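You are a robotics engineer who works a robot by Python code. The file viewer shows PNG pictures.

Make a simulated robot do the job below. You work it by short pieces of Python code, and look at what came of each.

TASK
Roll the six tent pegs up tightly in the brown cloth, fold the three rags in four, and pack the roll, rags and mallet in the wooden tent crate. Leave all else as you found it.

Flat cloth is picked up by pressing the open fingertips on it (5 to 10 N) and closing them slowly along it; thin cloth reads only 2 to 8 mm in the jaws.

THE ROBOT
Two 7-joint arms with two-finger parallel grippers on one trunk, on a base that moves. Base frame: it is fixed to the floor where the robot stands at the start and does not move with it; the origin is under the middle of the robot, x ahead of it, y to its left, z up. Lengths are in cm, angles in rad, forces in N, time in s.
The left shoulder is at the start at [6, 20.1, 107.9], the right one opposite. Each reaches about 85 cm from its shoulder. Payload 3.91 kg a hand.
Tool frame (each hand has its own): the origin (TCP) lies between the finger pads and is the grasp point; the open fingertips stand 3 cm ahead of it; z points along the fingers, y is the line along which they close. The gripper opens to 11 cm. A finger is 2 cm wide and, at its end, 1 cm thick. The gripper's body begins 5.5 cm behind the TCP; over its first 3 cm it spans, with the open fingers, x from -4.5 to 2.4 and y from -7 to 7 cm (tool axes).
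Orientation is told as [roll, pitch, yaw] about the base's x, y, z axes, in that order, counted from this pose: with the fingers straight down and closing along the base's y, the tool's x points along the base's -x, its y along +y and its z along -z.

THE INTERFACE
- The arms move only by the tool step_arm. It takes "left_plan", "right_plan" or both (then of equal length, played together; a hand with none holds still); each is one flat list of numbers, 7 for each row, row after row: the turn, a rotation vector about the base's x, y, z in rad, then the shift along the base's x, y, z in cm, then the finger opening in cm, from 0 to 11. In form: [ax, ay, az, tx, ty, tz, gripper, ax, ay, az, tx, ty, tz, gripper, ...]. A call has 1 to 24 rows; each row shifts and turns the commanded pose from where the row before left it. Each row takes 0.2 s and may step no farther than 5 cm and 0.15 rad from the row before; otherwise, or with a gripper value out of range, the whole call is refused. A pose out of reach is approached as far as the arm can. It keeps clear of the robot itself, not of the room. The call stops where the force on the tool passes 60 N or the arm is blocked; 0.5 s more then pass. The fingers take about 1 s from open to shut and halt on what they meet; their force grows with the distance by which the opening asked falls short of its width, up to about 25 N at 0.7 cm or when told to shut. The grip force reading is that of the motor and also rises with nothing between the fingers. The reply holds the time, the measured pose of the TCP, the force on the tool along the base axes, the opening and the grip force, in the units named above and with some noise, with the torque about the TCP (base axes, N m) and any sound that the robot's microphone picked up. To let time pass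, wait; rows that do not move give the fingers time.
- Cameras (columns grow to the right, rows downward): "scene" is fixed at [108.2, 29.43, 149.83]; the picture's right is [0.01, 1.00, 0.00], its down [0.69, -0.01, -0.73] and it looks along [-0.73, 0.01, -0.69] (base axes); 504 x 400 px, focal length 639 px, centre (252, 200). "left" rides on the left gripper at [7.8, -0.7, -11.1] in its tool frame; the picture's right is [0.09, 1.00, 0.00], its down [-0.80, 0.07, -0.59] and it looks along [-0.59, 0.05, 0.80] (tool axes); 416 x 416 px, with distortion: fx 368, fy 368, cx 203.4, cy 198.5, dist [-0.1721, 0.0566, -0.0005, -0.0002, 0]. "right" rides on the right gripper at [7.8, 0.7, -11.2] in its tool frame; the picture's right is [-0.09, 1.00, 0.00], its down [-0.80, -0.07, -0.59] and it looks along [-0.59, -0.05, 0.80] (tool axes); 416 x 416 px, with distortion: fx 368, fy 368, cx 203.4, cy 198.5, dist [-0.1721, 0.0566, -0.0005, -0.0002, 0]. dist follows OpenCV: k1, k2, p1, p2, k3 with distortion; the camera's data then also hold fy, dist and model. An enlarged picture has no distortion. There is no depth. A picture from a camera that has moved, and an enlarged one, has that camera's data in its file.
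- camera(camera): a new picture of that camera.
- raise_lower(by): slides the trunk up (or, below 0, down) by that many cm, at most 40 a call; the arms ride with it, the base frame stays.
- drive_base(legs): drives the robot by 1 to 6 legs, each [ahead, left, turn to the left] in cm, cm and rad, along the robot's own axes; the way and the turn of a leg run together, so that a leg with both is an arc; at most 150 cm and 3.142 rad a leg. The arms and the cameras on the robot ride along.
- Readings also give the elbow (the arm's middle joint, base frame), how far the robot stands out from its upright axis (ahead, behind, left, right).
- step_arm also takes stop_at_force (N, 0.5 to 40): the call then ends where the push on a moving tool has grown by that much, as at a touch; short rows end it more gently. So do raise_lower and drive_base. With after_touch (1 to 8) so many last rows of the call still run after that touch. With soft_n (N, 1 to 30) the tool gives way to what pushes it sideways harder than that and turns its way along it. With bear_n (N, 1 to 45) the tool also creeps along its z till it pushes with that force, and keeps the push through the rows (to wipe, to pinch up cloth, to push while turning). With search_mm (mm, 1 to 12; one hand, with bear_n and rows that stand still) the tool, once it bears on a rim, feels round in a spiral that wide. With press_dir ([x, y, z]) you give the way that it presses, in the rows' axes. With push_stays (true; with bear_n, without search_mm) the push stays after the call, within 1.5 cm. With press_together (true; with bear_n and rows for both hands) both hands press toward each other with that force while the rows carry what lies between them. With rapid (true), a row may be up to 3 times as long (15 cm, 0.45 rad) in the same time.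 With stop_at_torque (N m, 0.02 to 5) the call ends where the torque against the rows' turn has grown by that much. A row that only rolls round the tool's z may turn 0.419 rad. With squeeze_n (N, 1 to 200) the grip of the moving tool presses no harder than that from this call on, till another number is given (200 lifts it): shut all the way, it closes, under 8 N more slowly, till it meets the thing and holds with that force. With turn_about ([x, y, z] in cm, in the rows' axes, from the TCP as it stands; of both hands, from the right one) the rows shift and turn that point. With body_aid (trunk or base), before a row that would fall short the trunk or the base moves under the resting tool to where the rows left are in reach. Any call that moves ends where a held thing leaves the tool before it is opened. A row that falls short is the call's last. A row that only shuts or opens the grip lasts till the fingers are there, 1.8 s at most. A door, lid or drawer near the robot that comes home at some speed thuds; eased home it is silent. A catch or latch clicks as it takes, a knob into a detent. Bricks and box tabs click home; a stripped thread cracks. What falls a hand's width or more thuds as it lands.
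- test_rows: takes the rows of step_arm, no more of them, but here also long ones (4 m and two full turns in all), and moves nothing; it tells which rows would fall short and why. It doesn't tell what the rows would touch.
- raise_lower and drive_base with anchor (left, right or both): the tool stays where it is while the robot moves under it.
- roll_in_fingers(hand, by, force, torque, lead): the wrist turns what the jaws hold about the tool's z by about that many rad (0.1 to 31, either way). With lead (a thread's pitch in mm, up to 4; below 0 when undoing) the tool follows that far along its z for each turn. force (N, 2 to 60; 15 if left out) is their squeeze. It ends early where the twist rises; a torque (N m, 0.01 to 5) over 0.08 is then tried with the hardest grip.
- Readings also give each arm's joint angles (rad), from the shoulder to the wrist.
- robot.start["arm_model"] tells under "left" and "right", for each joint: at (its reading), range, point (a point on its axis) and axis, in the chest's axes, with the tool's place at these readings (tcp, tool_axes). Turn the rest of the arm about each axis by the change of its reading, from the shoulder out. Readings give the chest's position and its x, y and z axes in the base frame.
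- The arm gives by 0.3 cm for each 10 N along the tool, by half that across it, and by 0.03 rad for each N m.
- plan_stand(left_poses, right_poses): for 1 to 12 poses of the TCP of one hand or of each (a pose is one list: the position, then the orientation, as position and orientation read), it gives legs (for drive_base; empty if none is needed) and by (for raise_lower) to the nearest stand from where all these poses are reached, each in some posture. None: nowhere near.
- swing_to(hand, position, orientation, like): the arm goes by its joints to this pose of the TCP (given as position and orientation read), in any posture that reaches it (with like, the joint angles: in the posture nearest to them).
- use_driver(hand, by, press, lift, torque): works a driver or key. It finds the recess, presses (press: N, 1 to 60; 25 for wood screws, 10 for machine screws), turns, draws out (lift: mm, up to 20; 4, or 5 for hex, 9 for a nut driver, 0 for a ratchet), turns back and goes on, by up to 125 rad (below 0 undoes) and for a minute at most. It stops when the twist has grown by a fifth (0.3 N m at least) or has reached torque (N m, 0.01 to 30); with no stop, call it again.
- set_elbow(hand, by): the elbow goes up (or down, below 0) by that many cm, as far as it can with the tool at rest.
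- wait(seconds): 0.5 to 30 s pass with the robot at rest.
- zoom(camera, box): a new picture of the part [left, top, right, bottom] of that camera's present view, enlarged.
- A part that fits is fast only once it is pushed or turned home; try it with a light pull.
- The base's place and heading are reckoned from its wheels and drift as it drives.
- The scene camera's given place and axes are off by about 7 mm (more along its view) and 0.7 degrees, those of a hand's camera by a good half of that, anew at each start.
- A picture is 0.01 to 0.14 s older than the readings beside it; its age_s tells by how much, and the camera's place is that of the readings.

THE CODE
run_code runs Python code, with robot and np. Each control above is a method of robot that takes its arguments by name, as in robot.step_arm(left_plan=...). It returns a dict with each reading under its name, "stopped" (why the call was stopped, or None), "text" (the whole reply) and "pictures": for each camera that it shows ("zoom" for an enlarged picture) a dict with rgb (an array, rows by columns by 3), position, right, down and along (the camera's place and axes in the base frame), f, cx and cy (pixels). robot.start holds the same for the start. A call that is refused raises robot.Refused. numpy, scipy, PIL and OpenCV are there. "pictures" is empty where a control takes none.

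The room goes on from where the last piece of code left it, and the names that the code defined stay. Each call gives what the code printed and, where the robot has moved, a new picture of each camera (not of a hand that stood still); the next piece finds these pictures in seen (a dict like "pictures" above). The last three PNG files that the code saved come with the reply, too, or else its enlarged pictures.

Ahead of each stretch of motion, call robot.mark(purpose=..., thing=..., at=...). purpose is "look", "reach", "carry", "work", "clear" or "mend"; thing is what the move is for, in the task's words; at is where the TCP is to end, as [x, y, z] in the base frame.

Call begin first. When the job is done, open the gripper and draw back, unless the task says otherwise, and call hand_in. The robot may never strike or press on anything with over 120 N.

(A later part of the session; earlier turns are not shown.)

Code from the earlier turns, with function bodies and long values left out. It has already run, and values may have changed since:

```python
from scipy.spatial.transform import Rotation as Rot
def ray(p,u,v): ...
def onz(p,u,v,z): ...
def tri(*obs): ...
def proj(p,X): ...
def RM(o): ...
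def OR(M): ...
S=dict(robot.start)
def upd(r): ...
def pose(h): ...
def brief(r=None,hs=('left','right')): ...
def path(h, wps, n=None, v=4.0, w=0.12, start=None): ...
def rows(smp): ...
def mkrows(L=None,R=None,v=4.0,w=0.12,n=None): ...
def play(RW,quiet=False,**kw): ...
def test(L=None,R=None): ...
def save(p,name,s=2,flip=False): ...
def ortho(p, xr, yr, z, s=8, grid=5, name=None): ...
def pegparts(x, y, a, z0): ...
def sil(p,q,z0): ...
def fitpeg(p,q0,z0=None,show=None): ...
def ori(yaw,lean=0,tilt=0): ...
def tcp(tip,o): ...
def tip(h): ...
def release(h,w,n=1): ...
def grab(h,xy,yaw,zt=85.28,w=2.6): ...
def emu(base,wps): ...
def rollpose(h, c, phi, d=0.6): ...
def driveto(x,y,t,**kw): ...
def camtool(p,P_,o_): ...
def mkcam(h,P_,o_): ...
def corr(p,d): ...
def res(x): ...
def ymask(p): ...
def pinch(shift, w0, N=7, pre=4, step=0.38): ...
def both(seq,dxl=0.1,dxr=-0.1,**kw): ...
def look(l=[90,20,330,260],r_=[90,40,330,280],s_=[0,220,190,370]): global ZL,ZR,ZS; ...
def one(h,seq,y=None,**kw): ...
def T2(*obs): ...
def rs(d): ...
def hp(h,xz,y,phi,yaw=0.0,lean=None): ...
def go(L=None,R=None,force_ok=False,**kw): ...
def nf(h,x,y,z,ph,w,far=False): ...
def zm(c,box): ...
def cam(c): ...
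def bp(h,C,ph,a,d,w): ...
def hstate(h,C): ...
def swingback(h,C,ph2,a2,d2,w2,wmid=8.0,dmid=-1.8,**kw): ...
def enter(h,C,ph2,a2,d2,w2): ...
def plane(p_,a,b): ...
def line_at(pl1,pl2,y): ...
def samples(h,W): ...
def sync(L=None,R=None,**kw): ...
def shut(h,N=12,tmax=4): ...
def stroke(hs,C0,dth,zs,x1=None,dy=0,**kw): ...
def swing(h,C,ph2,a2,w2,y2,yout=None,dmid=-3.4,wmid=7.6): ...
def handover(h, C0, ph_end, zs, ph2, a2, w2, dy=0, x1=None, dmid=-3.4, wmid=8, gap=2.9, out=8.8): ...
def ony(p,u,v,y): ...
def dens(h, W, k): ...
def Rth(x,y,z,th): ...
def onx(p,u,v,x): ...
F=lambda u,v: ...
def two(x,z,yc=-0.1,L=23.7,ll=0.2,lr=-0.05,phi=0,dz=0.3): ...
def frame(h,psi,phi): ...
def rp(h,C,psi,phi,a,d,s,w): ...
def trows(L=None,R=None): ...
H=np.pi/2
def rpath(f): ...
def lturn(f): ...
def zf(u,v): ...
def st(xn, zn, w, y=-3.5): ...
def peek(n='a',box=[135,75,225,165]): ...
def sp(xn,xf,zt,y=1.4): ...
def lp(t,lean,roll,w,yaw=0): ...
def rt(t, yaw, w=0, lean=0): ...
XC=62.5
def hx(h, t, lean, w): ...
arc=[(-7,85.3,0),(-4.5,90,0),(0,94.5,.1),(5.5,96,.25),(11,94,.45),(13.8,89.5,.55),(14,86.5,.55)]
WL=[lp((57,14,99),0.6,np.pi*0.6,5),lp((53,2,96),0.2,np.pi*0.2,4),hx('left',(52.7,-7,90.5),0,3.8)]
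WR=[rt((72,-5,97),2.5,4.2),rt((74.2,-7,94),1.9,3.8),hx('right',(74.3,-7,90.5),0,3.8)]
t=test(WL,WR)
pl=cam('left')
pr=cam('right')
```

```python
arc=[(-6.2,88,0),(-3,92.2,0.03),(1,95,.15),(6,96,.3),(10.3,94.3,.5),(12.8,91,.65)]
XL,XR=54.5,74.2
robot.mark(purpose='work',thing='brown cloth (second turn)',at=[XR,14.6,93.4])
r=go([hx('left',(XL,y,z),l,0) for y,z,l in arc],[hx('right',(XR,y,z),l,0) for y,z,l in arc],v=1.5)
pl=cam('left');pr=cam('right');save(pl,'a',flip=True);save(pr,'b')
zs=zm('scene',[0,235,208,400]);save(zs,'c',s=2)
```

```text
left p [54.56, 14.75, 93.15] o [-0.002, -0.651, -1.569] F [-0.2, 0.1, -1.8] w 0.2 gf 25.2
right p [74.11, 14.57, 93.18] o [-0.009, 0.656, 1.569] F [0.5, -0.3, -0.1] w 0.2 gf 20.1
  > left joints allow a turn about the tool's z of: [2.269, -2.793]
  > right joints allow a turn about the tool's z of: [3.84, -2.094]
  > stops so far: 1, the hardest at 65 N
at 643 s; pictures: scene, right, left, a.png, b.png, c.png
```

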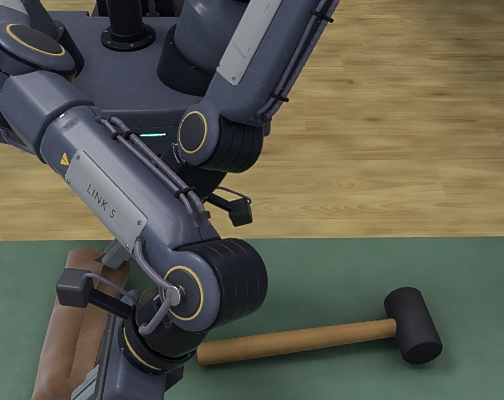

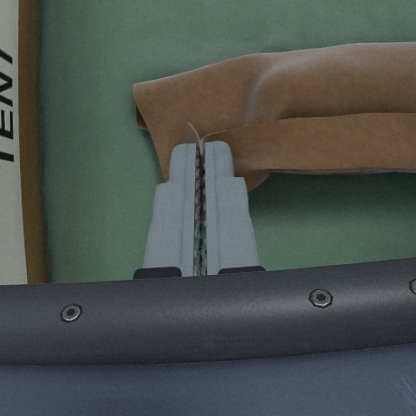

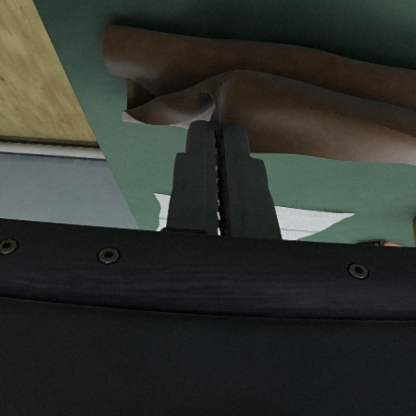

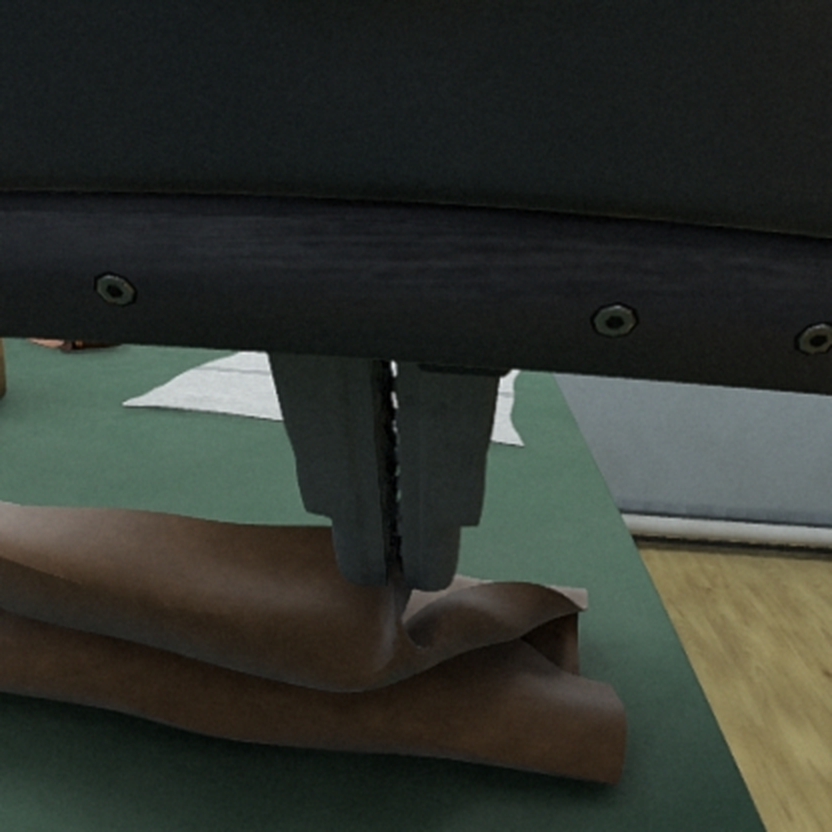

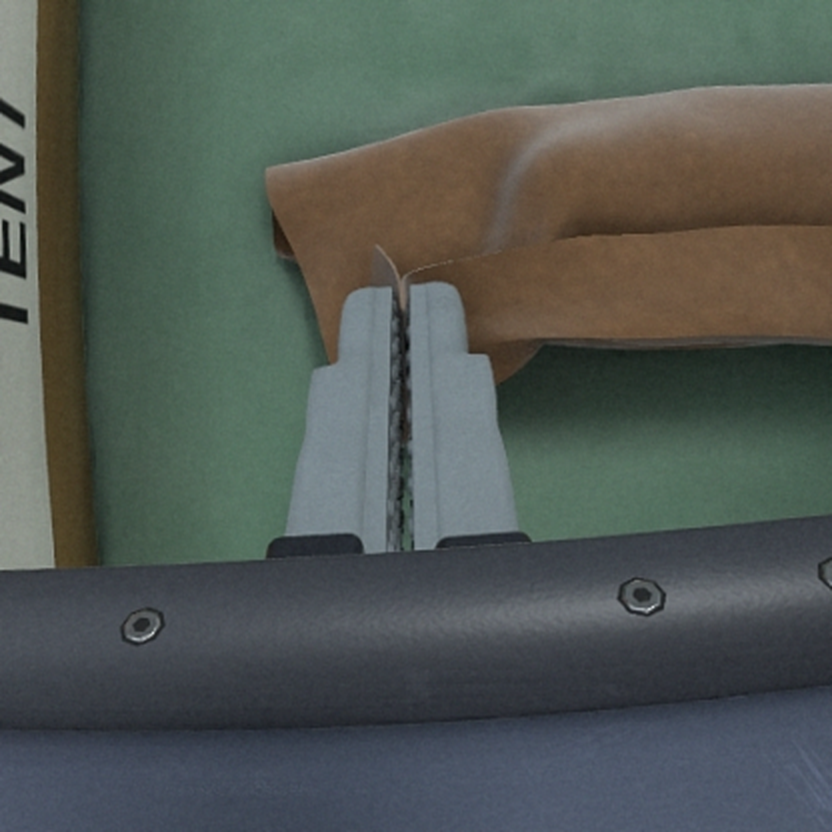

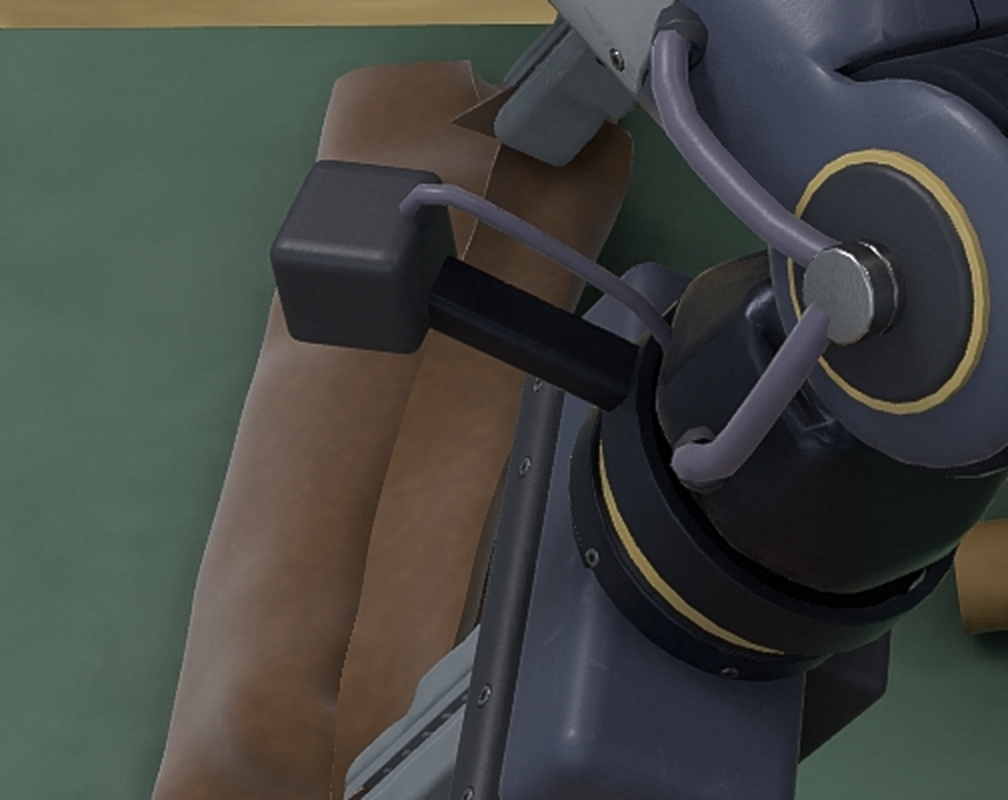

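```python
arc=[(14.2,89.6,.85),(14.9,88.1,1.0)]
WL=[hx('left',(XL,y,z),l,0) for y,z,l in arc];WR=[hx('right',(XR,y,z),l,0) for y,z,l in arc]
t=test(WL,WR)
if 'every row is in reach' in t['text']:
    r=go(WL,WR,v=0.8,w=0.07)
    pl=cam('left');pr=cam('right');save(pl,'a',flip=True);save(pr,'b')
    zs=zm('scene',[0,235,208,400]);save(zs,'c',s=2)
```

```text
right hand would fall short: row 1, 2, 3 (row 1: joint 4 at its end (1 is at the shoulder); short by 1.1 cm and 0.087 rad; no clear posture reaches the last pose from here; it does with the base 7.1 cm ahead and 7.1 to the left and the trunk moved by -15.0; it does with the tool turned by [0.367, -0.209, 0.314] rad about the base axes; with body_aid the robot looks for a place from which the rows are in reach)
at 643 s; pictures: scene
```

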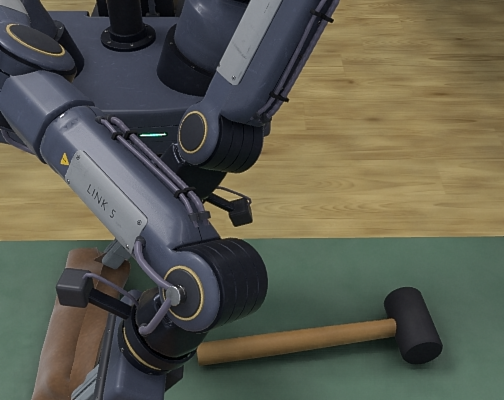

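```python
def hx2(h,t,lean,w,psi=0,phi=0):
    M=Rot.from_euler('z',psi).as_matrix()@Rot.from_euler('y',phi).as_matrix()@Rot.from_euler('x',-lean).as_matrix()@RM([0,0,-H if h=='left' else H])
    return (np.array(t,float)-3*M[:,2],OR(M),w)
ok=None
for lr,ps,ph_ in[(0.85,0.25,-0.2),(0.8,0.3,-0.3),(0.7,0.25,-0.3),(0.65,0.2,-0.3)]:
    WR=[hx2('right',(XR,14.0,89.7),(0.65+lr)/2,0,ps*0.7,ph_*0.7),hx2('right',(XR,14.7,88.1),lr,0,ps,ph_)]
    t=test(WL,WR)
    if 'every row is in reach' in t['text']: ok=(lr,ps,ph_);break
print(ok)
if ok:
    r=go(WL,WR,v=0.8,w=0.08)
    pl=cam('left');pr=cam('right');save(pl,'a',flip=True);save(pr,'b')
    zs=zm('scene',[0,235,208,400]);save(zs,'c',s=2)
```

```text
every row is in reach
(0.85, 0.25, -0.2)
left p [54.47, 17.41, 89.72] o [0.009, -1.0, -1.571] F [-0.3, -0.6, -2.8] w 0.2 gf 24.9
right p [73.24, 16.76, 90.03] o [-0.292, 0.827, 1.6] F [0.7, -0.7, -0.1] w 0.2 gf 19.4
  > left joints allow a turn about the tool's z of: [1.92, -3.316]
  > right joints allow a turn about the tool's z of: [3.665, -2.269]
  > stops so far: 1, the hardest at 65 N
at 645 s; pictures: scene, right, left, a.png, b.png, c.png
```

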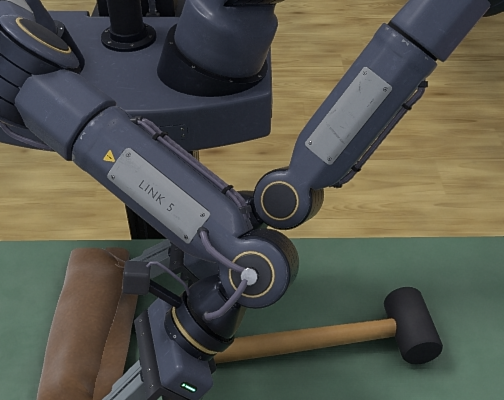

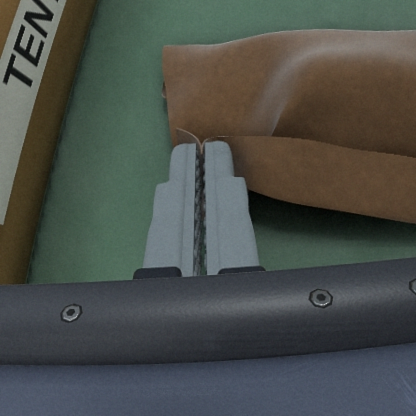

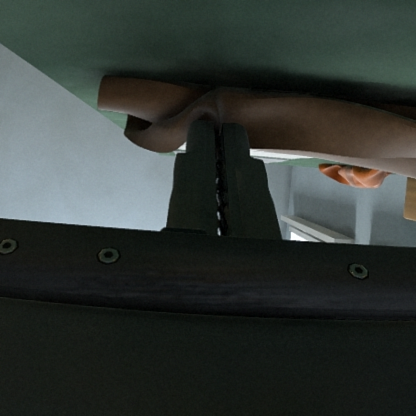

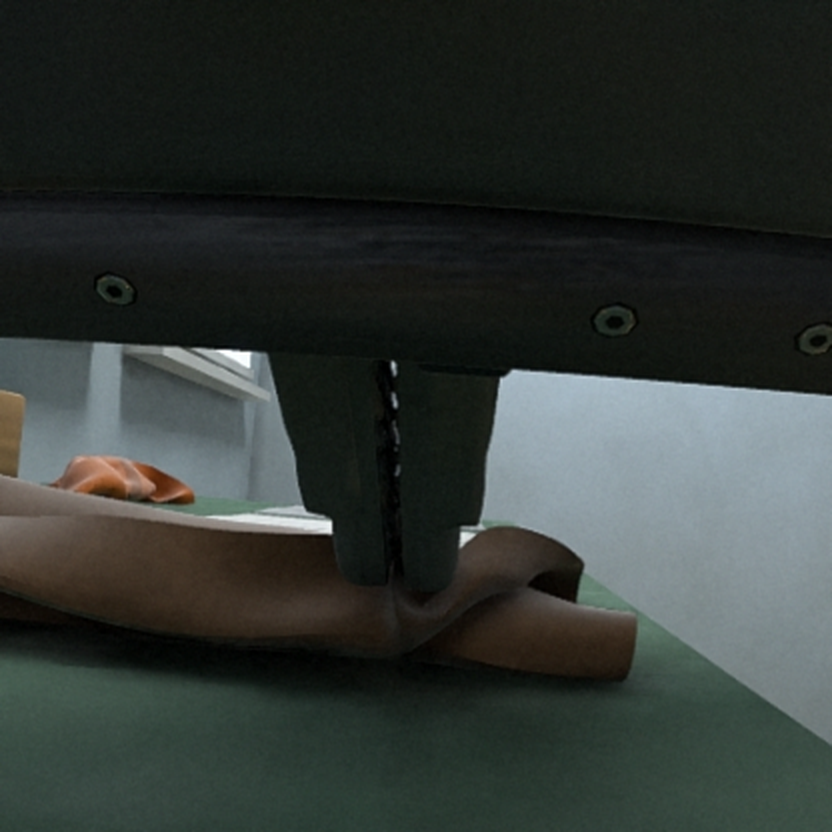

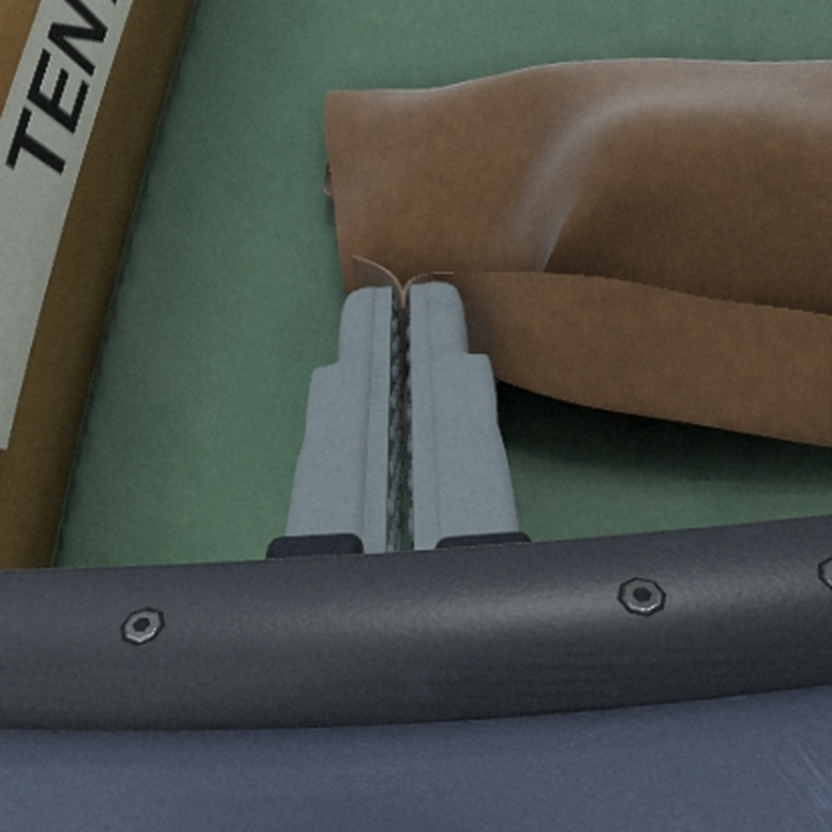

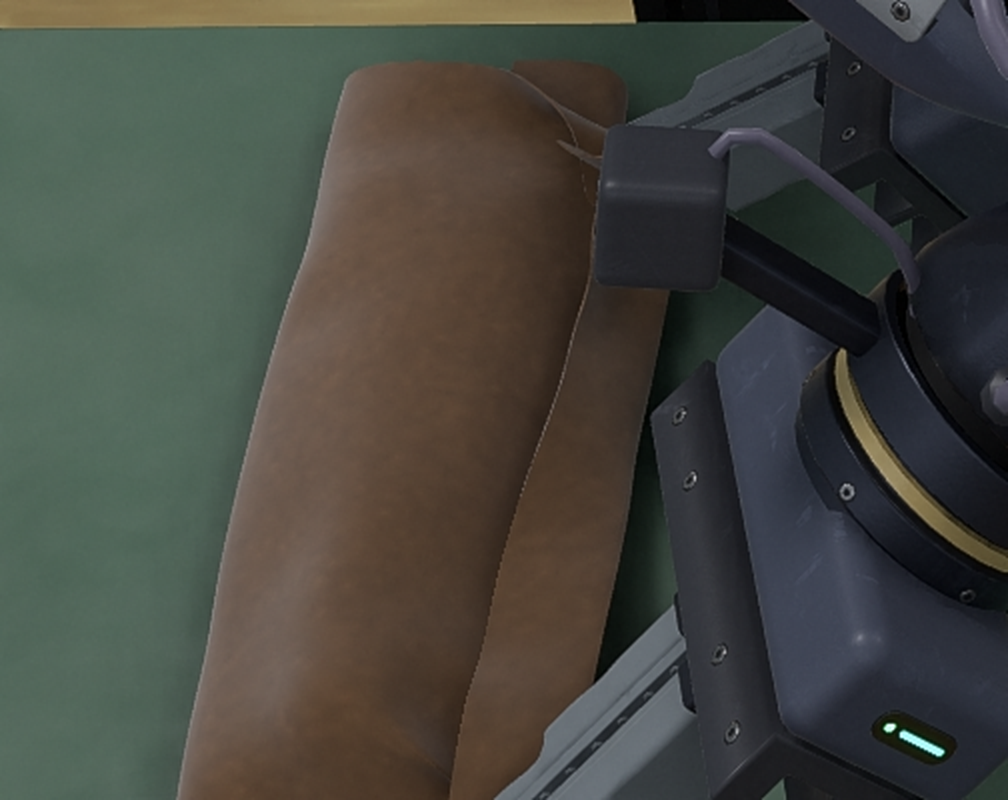

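```python
r=play({'left':[[0,0,0,0,0.3,-0.2,0]]*2,'right':[[0,0,0,0,0.3,-0.2,0]]*2},quiet=True)
robot.mark(purpose='clear',thing='brown cloth',at=[66,12,102])
r=play({'left':[[0,0,0,-0.2,0.1,0,1.2],[0,0,0,-0.3,0.1,0,2.4],[0,0,0,0,0.3,0,2.8],[0,0,0,0,0.8,0.1,2.8],[0,0,0,0,1.2,0.4,2.8],[0,0,0,0,1.2,0.8,2.8]],
        'right':[[0,0,0,0.2,0.1,0,1.2],[0,0,0,0.3,0.1,0,2.4],[0,0,0,0,0.2,0.1,2.8],[0.05,0,0,0,0.8,0.3,2.8],[0.08,0,0,0,1.0,0.8,2.8],[0.08,0,0,-0.3,0.8,1.5,2.8]]},squeeze_n=200)
WL=[hx('left',(54.5,22,93),0.8,4),lp((57,25,99),0.55,0,6)]
WR=[hx2('right',(70,14,96),0.3,4,0.6,-0.1),rt((65,10.5,100),np.pi,8)]
t=test(WL,WR)
if 'every row is in reach' in t['text']:
    r=go(WL,WR,v=3,w=0.14)
pl=cam('left');pr=cam('right');save(pl,'a',flip=True);save(pr,'b')
zs=zm('scene',[0,235,208,400]);save(zs,'c',s=2)
```

```text
left p [54.01, 21.62, 90.6] o [0.004, -1.002, -1.574] F [-0.3, 0.0, -3.0] w 2.81 gf 0.2
right p [73.37, 20.37, 92.36] o [-0.3, 0.616, 1.592] F [0.4, -0.3, -0.6] w 2.81 gf 0.1
  > left joints allow a turn about the tool's z of: [1.92, -5.934]
  > right joints allow a turn about the tool's z of: [3.665, -2.269]
  > stops so far: 1, the hardest at 65 N
every row is in reach
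left p [57.02, 26.5, 101.64] o [0.004, -0.548, -1.571] F [-0.2, 0.0, -1.3] w 6.06 gf 0.0
right p [65.01, 10.43, 103.02] o [0.0, 0.0, -3.138] F [0.0, 0.1, 0.2] w 8.0 gf 0.0
  > left joints allow a turn about the tool's z of: [2.269, -5.585]
  > right joints allow a turn about the tool's z of: [6.283, -1.047]
  > stops so far: 1, the hardest at 65 N
at 651 s; pictures: scene, right, left, a.png, b.png, c.png
```

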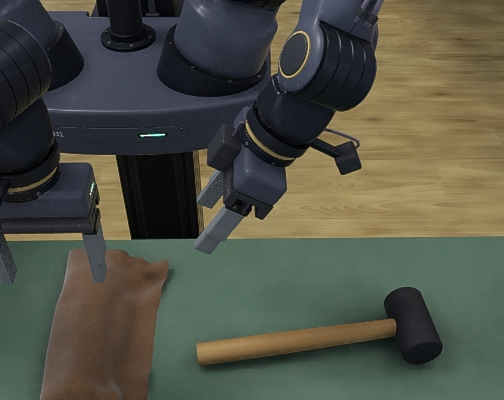

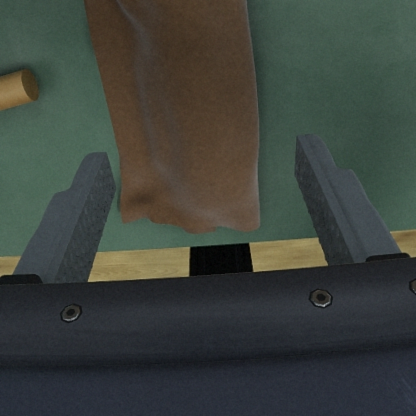

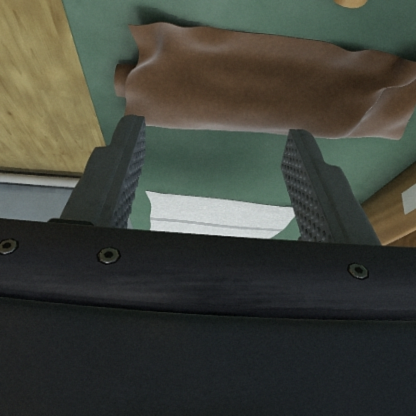

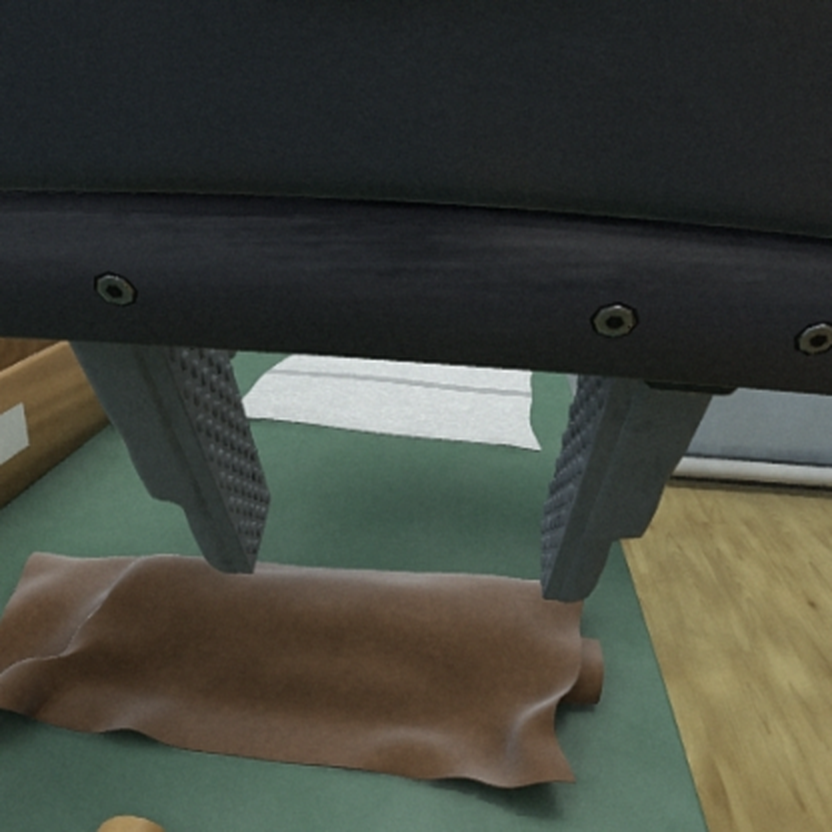

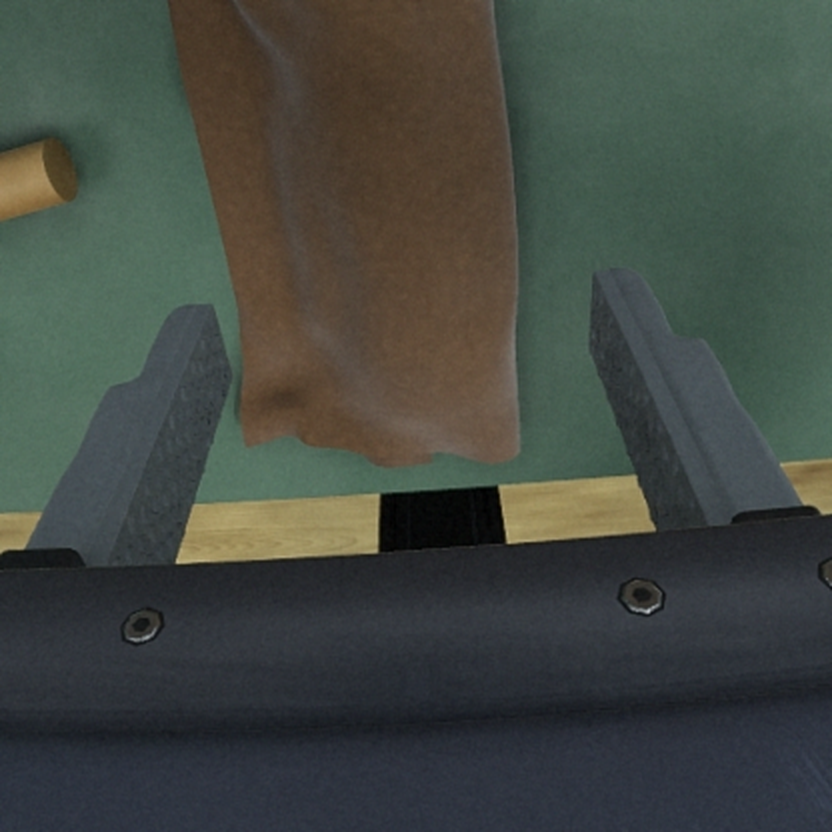

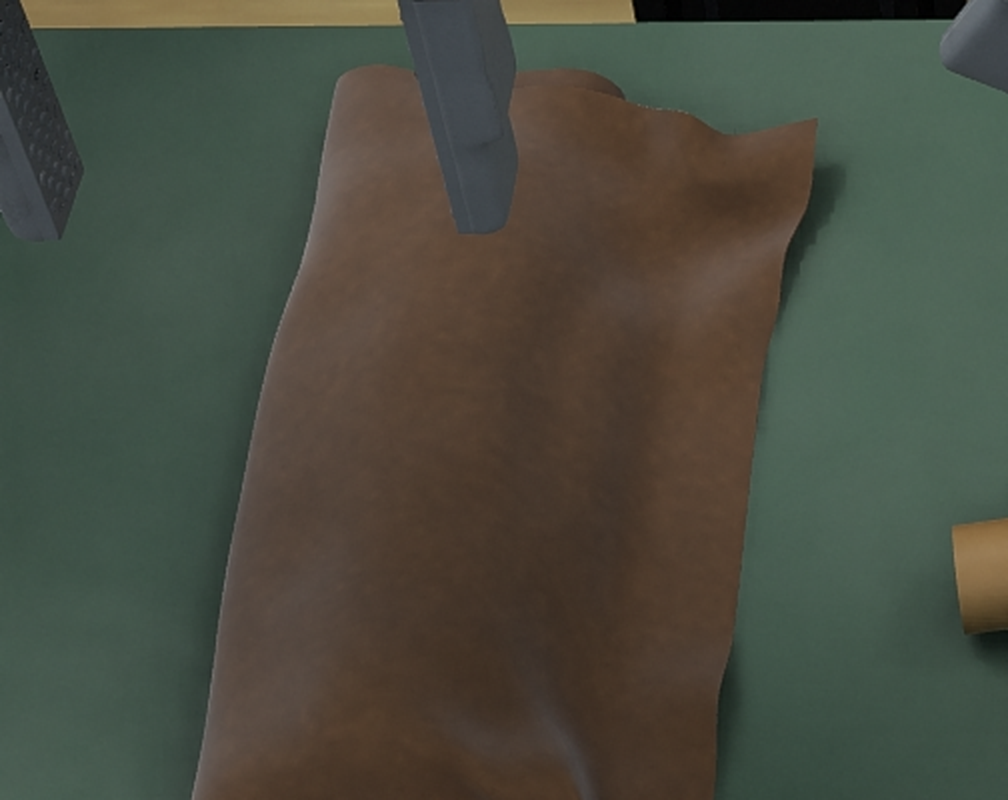

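```python
def sq(yn,yf,zt,x=XC): return rt((x,(yn+yf)/2,zt),np.pi,yf-yn)
robot.mark(purpose='work',thing='brown cloth round the tent pegs',at=[XC,8.8,88.35])
r=go(R=[sq(5.1,13.4,91),sq(5.1,13.4,88.3)],v=2.5,quiet=True)
W=[sq(5.1,13.4,87.3),sq(5.1,13.3,86.4),sq(5.2,12.9,85.8),sq(5.5,12.3,85.5),sq(5.9,11.8,85.4)]
r=play({'right':dens('right',W,2)},stop_at_force=6,squeeze_n=10)
if not r['stopped']:
    r=play({'right':[[0,0,0,0,0,0,5.5],[0,0,0,0,0,0,5.1],[0]*7]},squeeze_n=10)
    r=upd(robot.wait(seconds=0.6));brief(r,('right',))
pl=cam('left');pr=cam('right');save(pl,'a',flip=True);save(pr,'b')
zs=zm('scene',[0,235,208,400]);save(zs,'c',s=2)
```

```text
right p [62.52, 8.8, 88.47] o [-0.005, 0.0, -3.138] F [0.1, 0.3, 0.8] w 6.03 gf 0.3
  > right joints allow a turn about the tool's z of: [6.283, -1.047]
  > stops so far: 1, the hardest at 65 N
right p [62.55, 8.84, 88.43] o [-0.004, 0.002, -3.138] F [-0.3, -0.2, 0.2] w 4.21 gf 9.7
  > right joints allow a turn about the tool's z of: [6.283, -1.047]
  > stops so far: 1, the hardest at 65 N
right p [62.54, 8.84, 88.43] o [-0.004, 0.002, -3.138] F [0.1, -0.1, 0.2] w 4.21 gf 10.0
  > stops so far: 1, the hardest at 65 N
at 658 s; pictures: scene, right, a.png, b.png, c.png
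```

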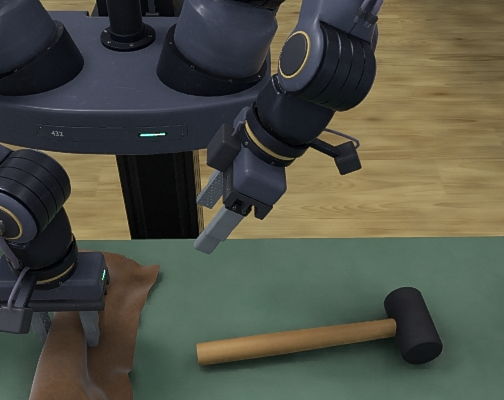

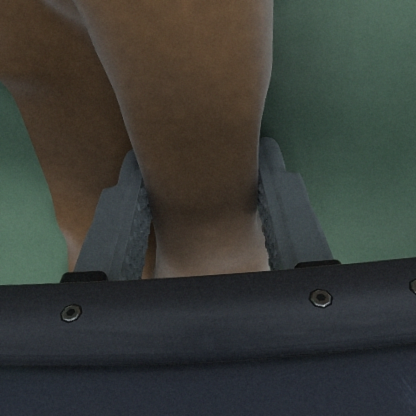

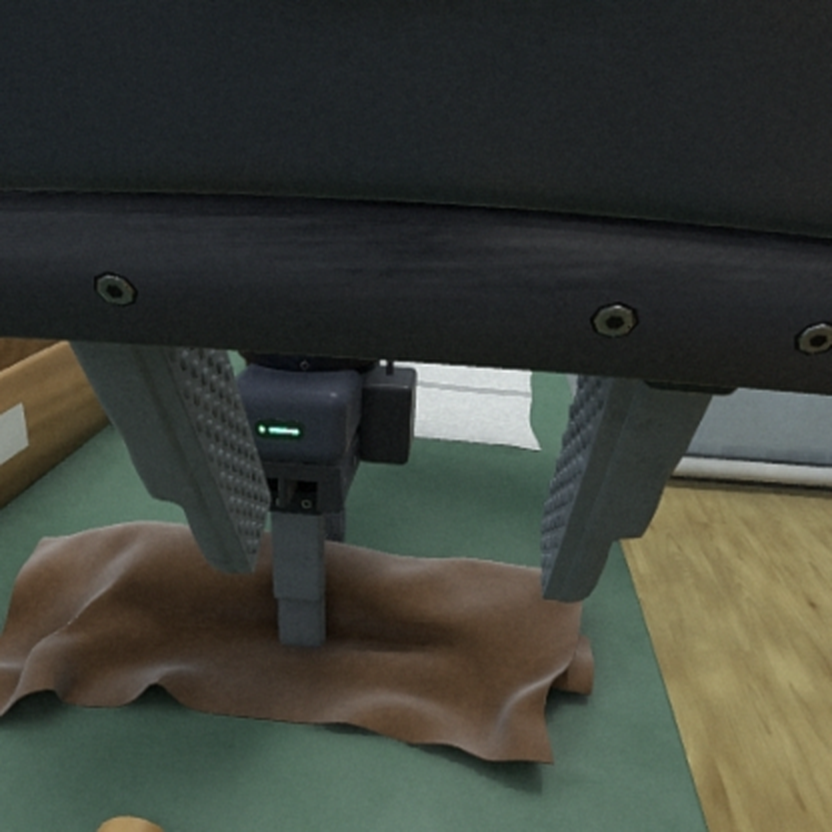

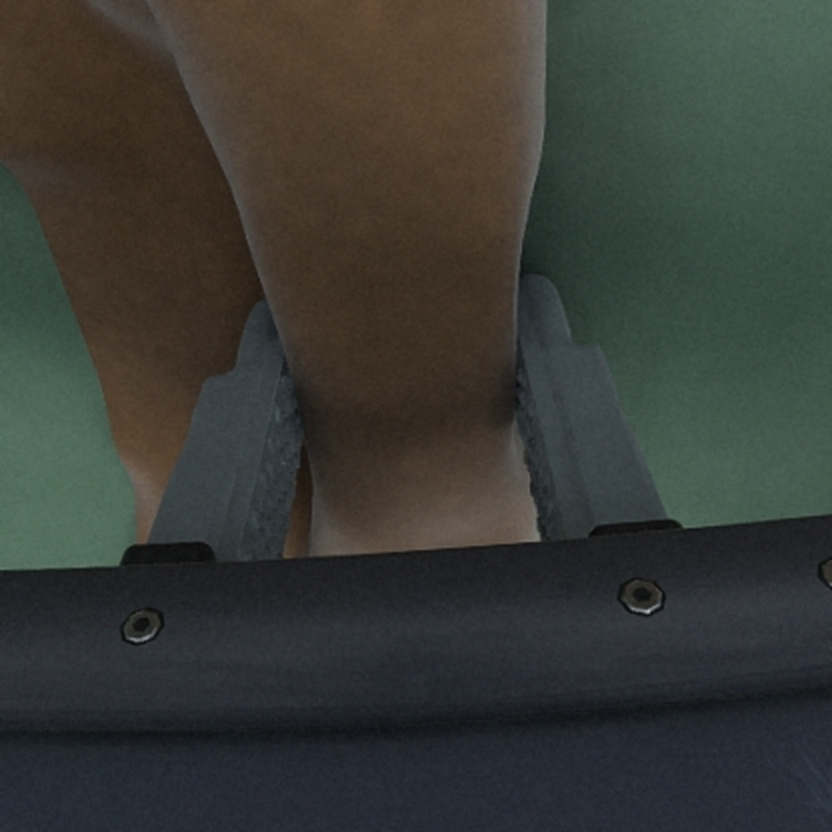

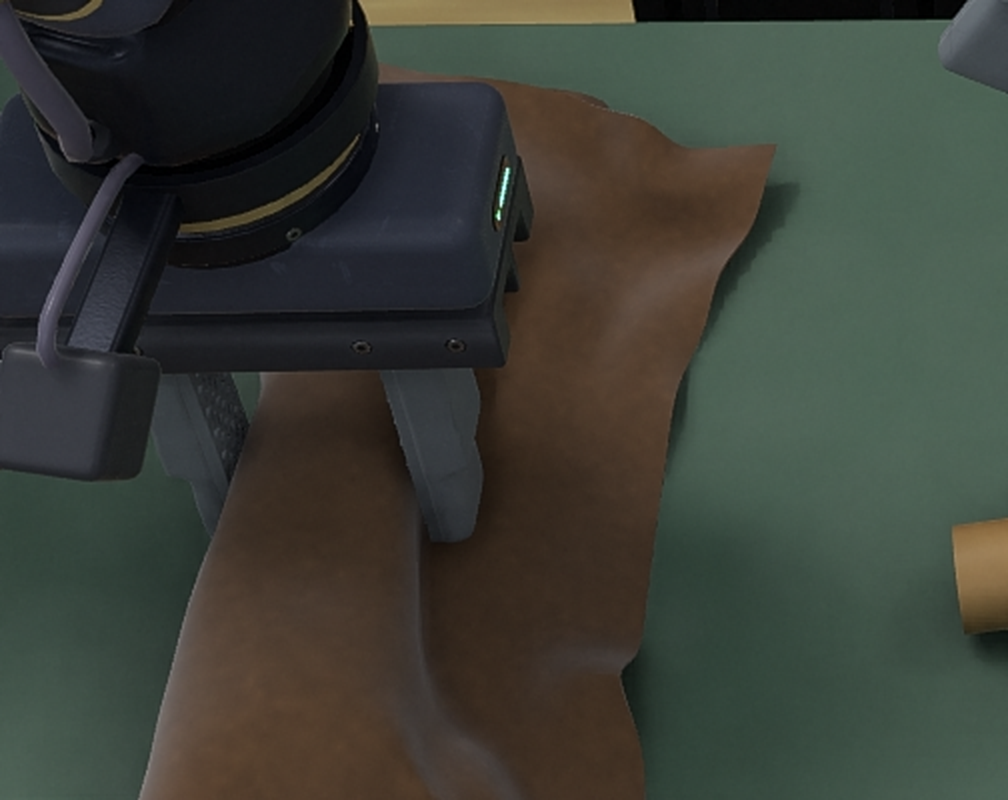

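```python
F0=np.array(S['right_contact_force'])
r=play({'right':[[0,0,0,0,0,0.3,0]]*3+[[0,0,0,0,-0.2,0.5,0]]*3+[[0]*7]*3},squeeze_n=12)
print(F0,S['right_moment'],S.get('right_mean force'))
pl=cam('left');pr=cam('right');save(pl,'a',flip=True);save(pr,'b')
zs=zm('scene',[0,235,208,400]);save(zs,'c',s=2)
```

```text
right p [62.56, 8.25, 90.78] o [-0.004, 0.0, -3.138] F [-0.5, 0.1, -1.5] w 4.18 gf 12.2
  > right joints allow a turn about the tool's z of: [6.283, -1.047]
  > stops so far: 1, the hardest at 65 N
[ 0.1 -0.1  0.2] [-0.02, -0.08, 0.0] [-0.19, 0.05, -1.46]
at 661 s; pictures: scene, right, a.png, b.png, c.png
```

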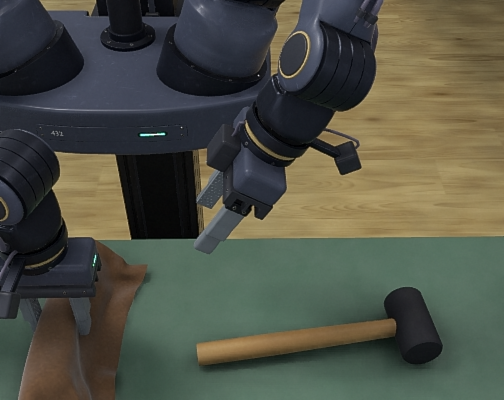

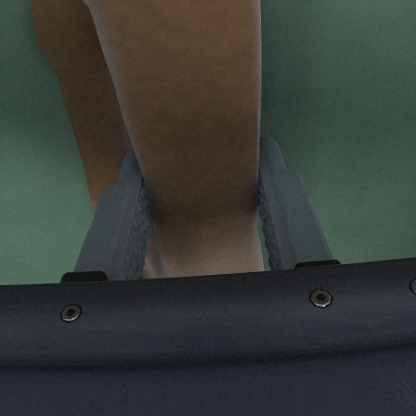

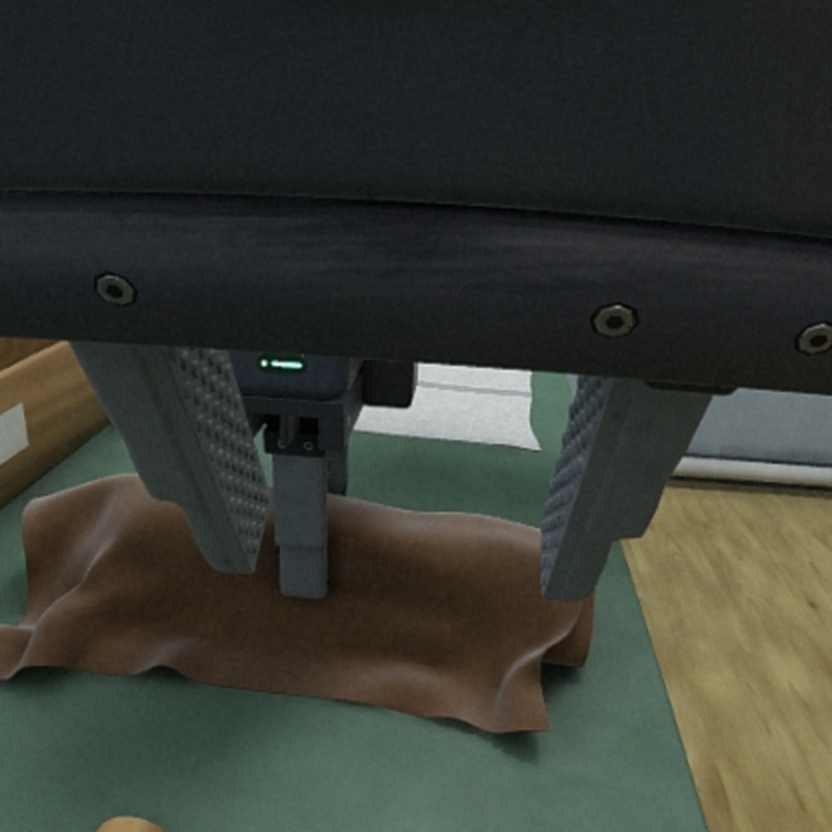

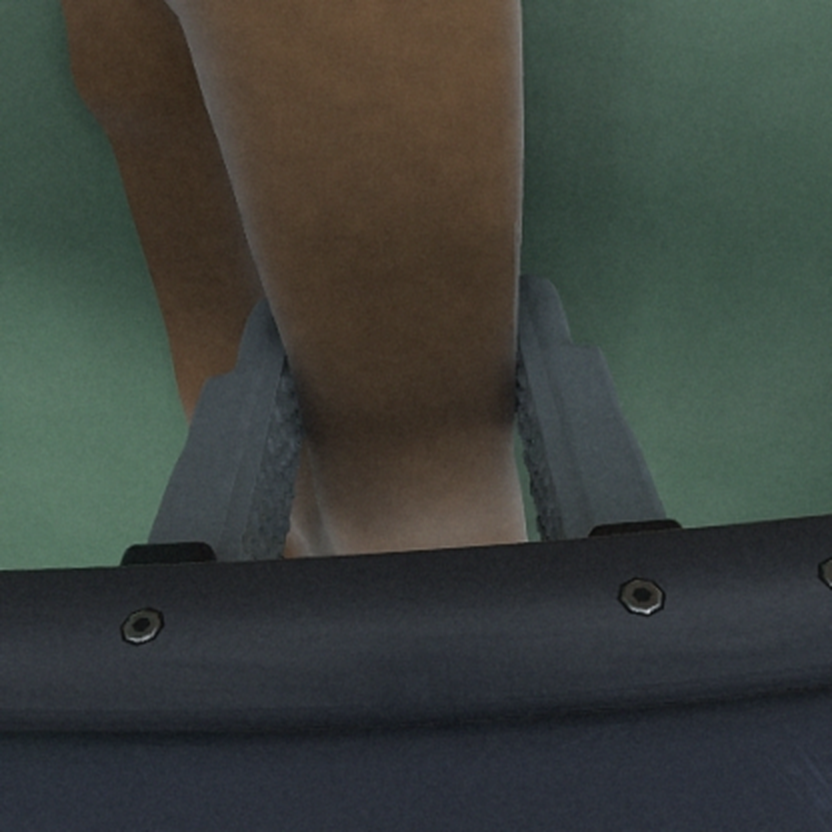

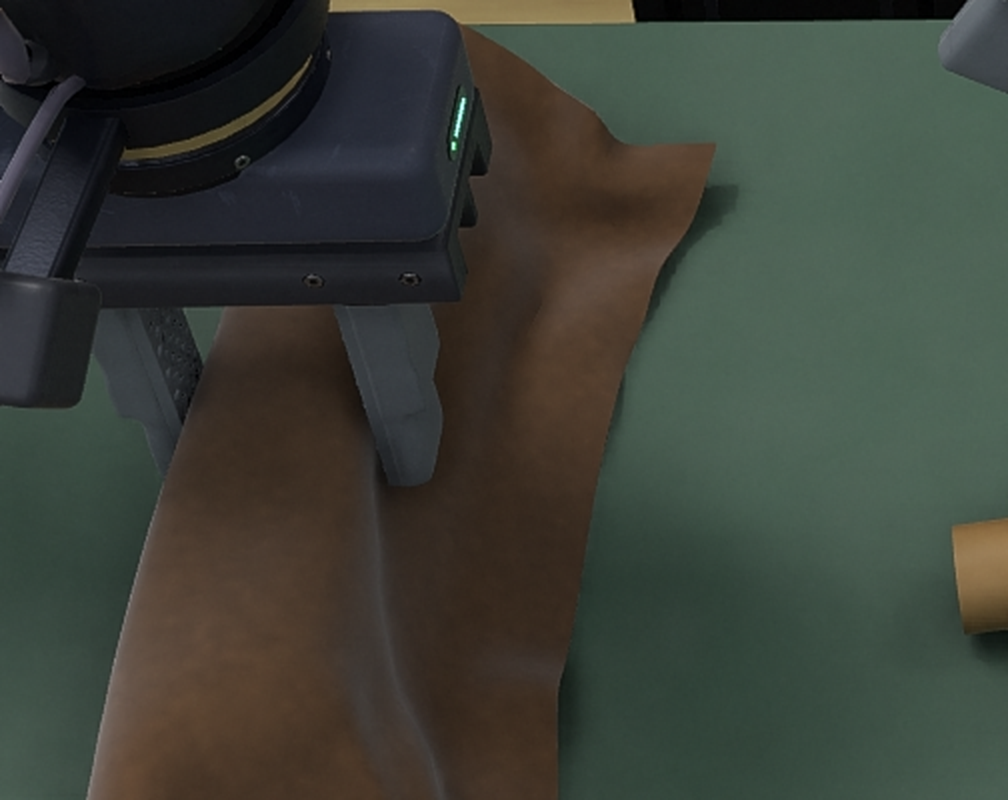

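```python
r=go(R=[rt((XC,5,90.5),np.pi),rt((XC,0,93),np.pi)],v=1.2,quiet=True)
r=upd(robot.wait(seconds=0.5));brief(r,('right',));print(S['right_moment'])
pl=cam('left');pr=cam('right');save(pl,'a',flip=True);save(pr,'b')
zs=zm('scene',[0,200,250,398]);save(zs,'c',s=2)
```

```text
right p [62.49, -0.01, 96.01] o [0.005, 0.0, -3.138] F [-0.2, 0.4, -1.8] w 4.18 gf 12.1
  > stops so far: 1, the hardest at 65 N
[-0.08, -0.03, 0.0]
at 664 s; pictures: scene, right, a.png, b.png, c.png
```

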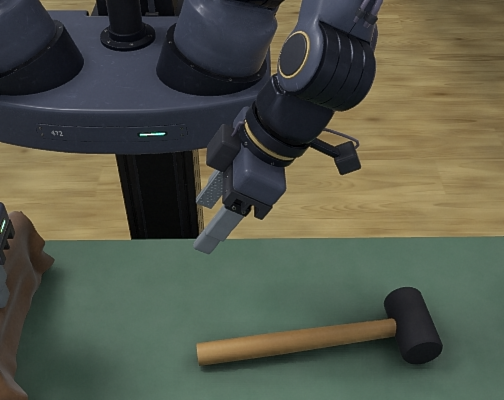

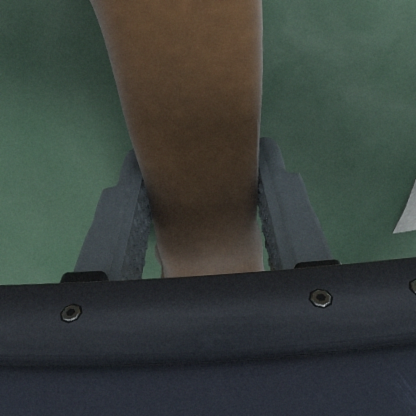

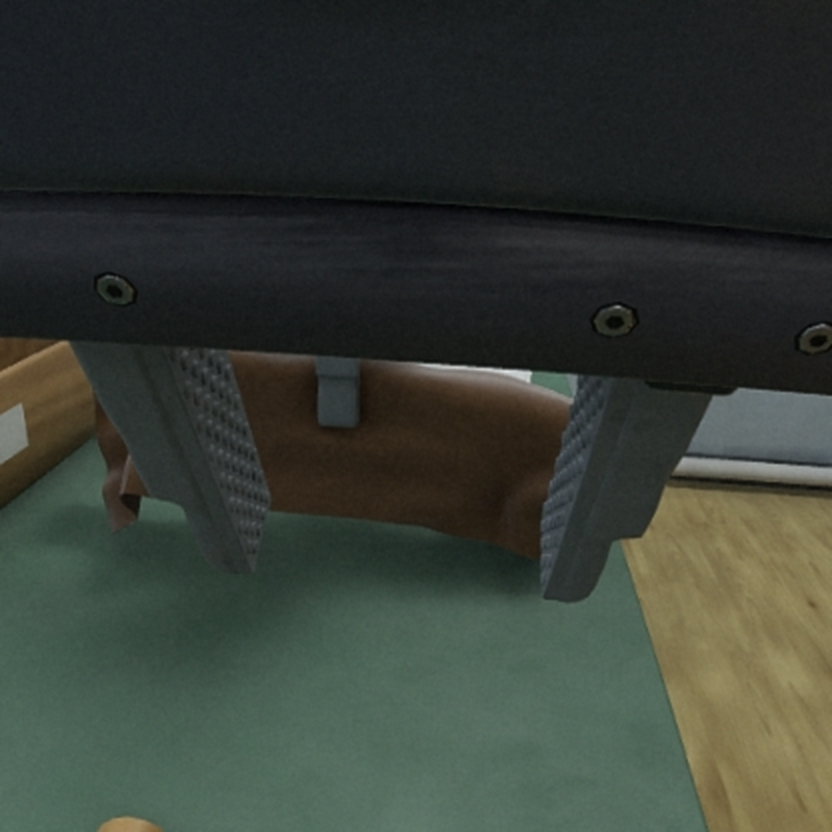

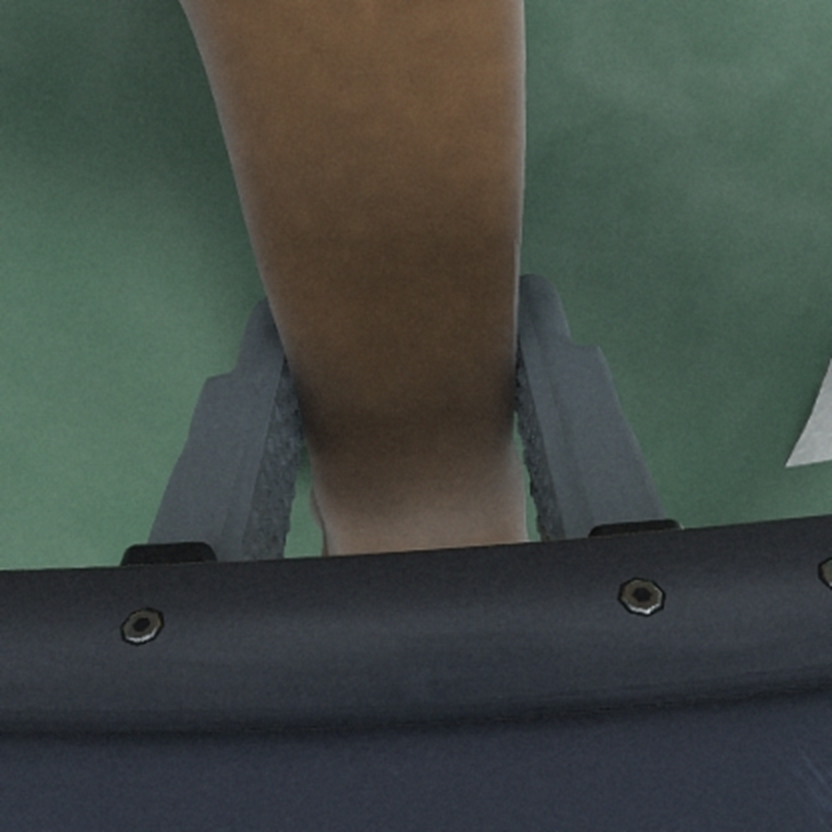

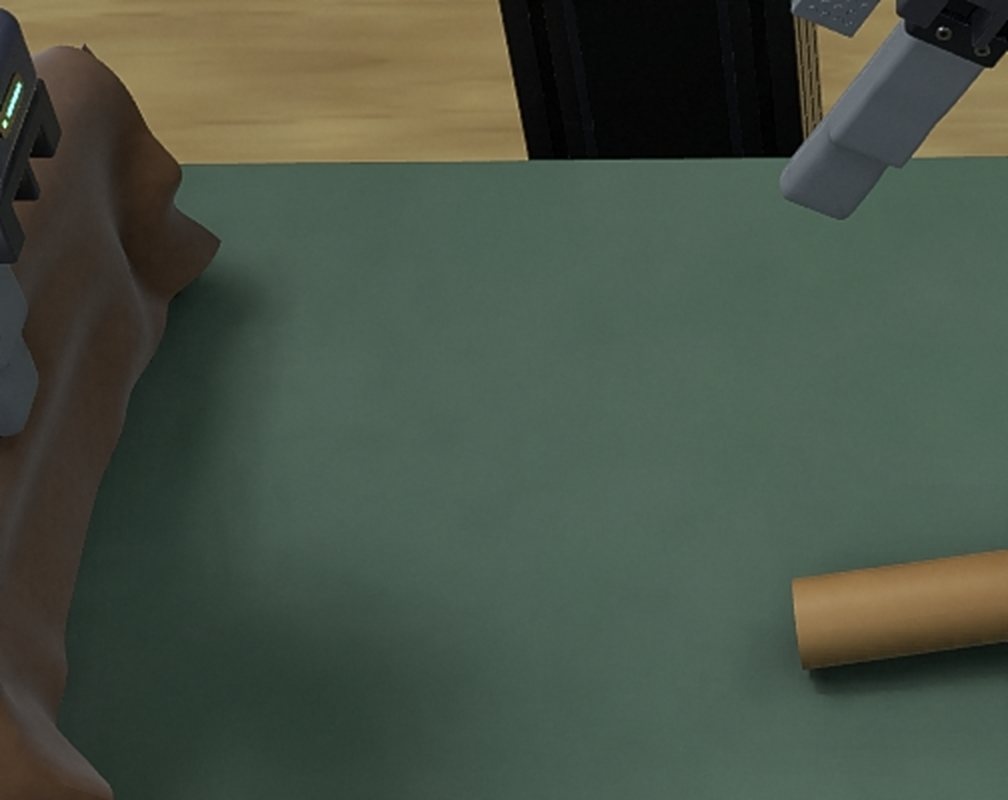

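```python
robot.mark(purpose='work',thing='brown cloth (tuck the last strip under)',at=[XC,11.3,88.6])
W=[rt((XC,y,z),np.pi) for y,z in[(1.2,91.2),(3.8,89.8),(6.5,88.3),(8.6,87.0),(10.2,86.25),(11.3,86.0)]]
r=go(R=W,v=1.0)
pl=cam('left');pr=cam('right');save(pl,'a',flip=True);save(pr,'b')
zs=zm('scene',[0,235,208,400]);save(zs,'c',s=2)
```

```text
right p [62.54, 11.31, 89.31] o [0.004, 0.002, 3.136] F [-0.2, -1.8, 6.7] w 4.21 gf 12.3
  > right joints allow a turn about the tool's z of: [6.283, -1.047]
  > stops so far: 1, the hardest at 65 N
at 667 s; pictures: scene, right, a.png, b.png, c.png
```

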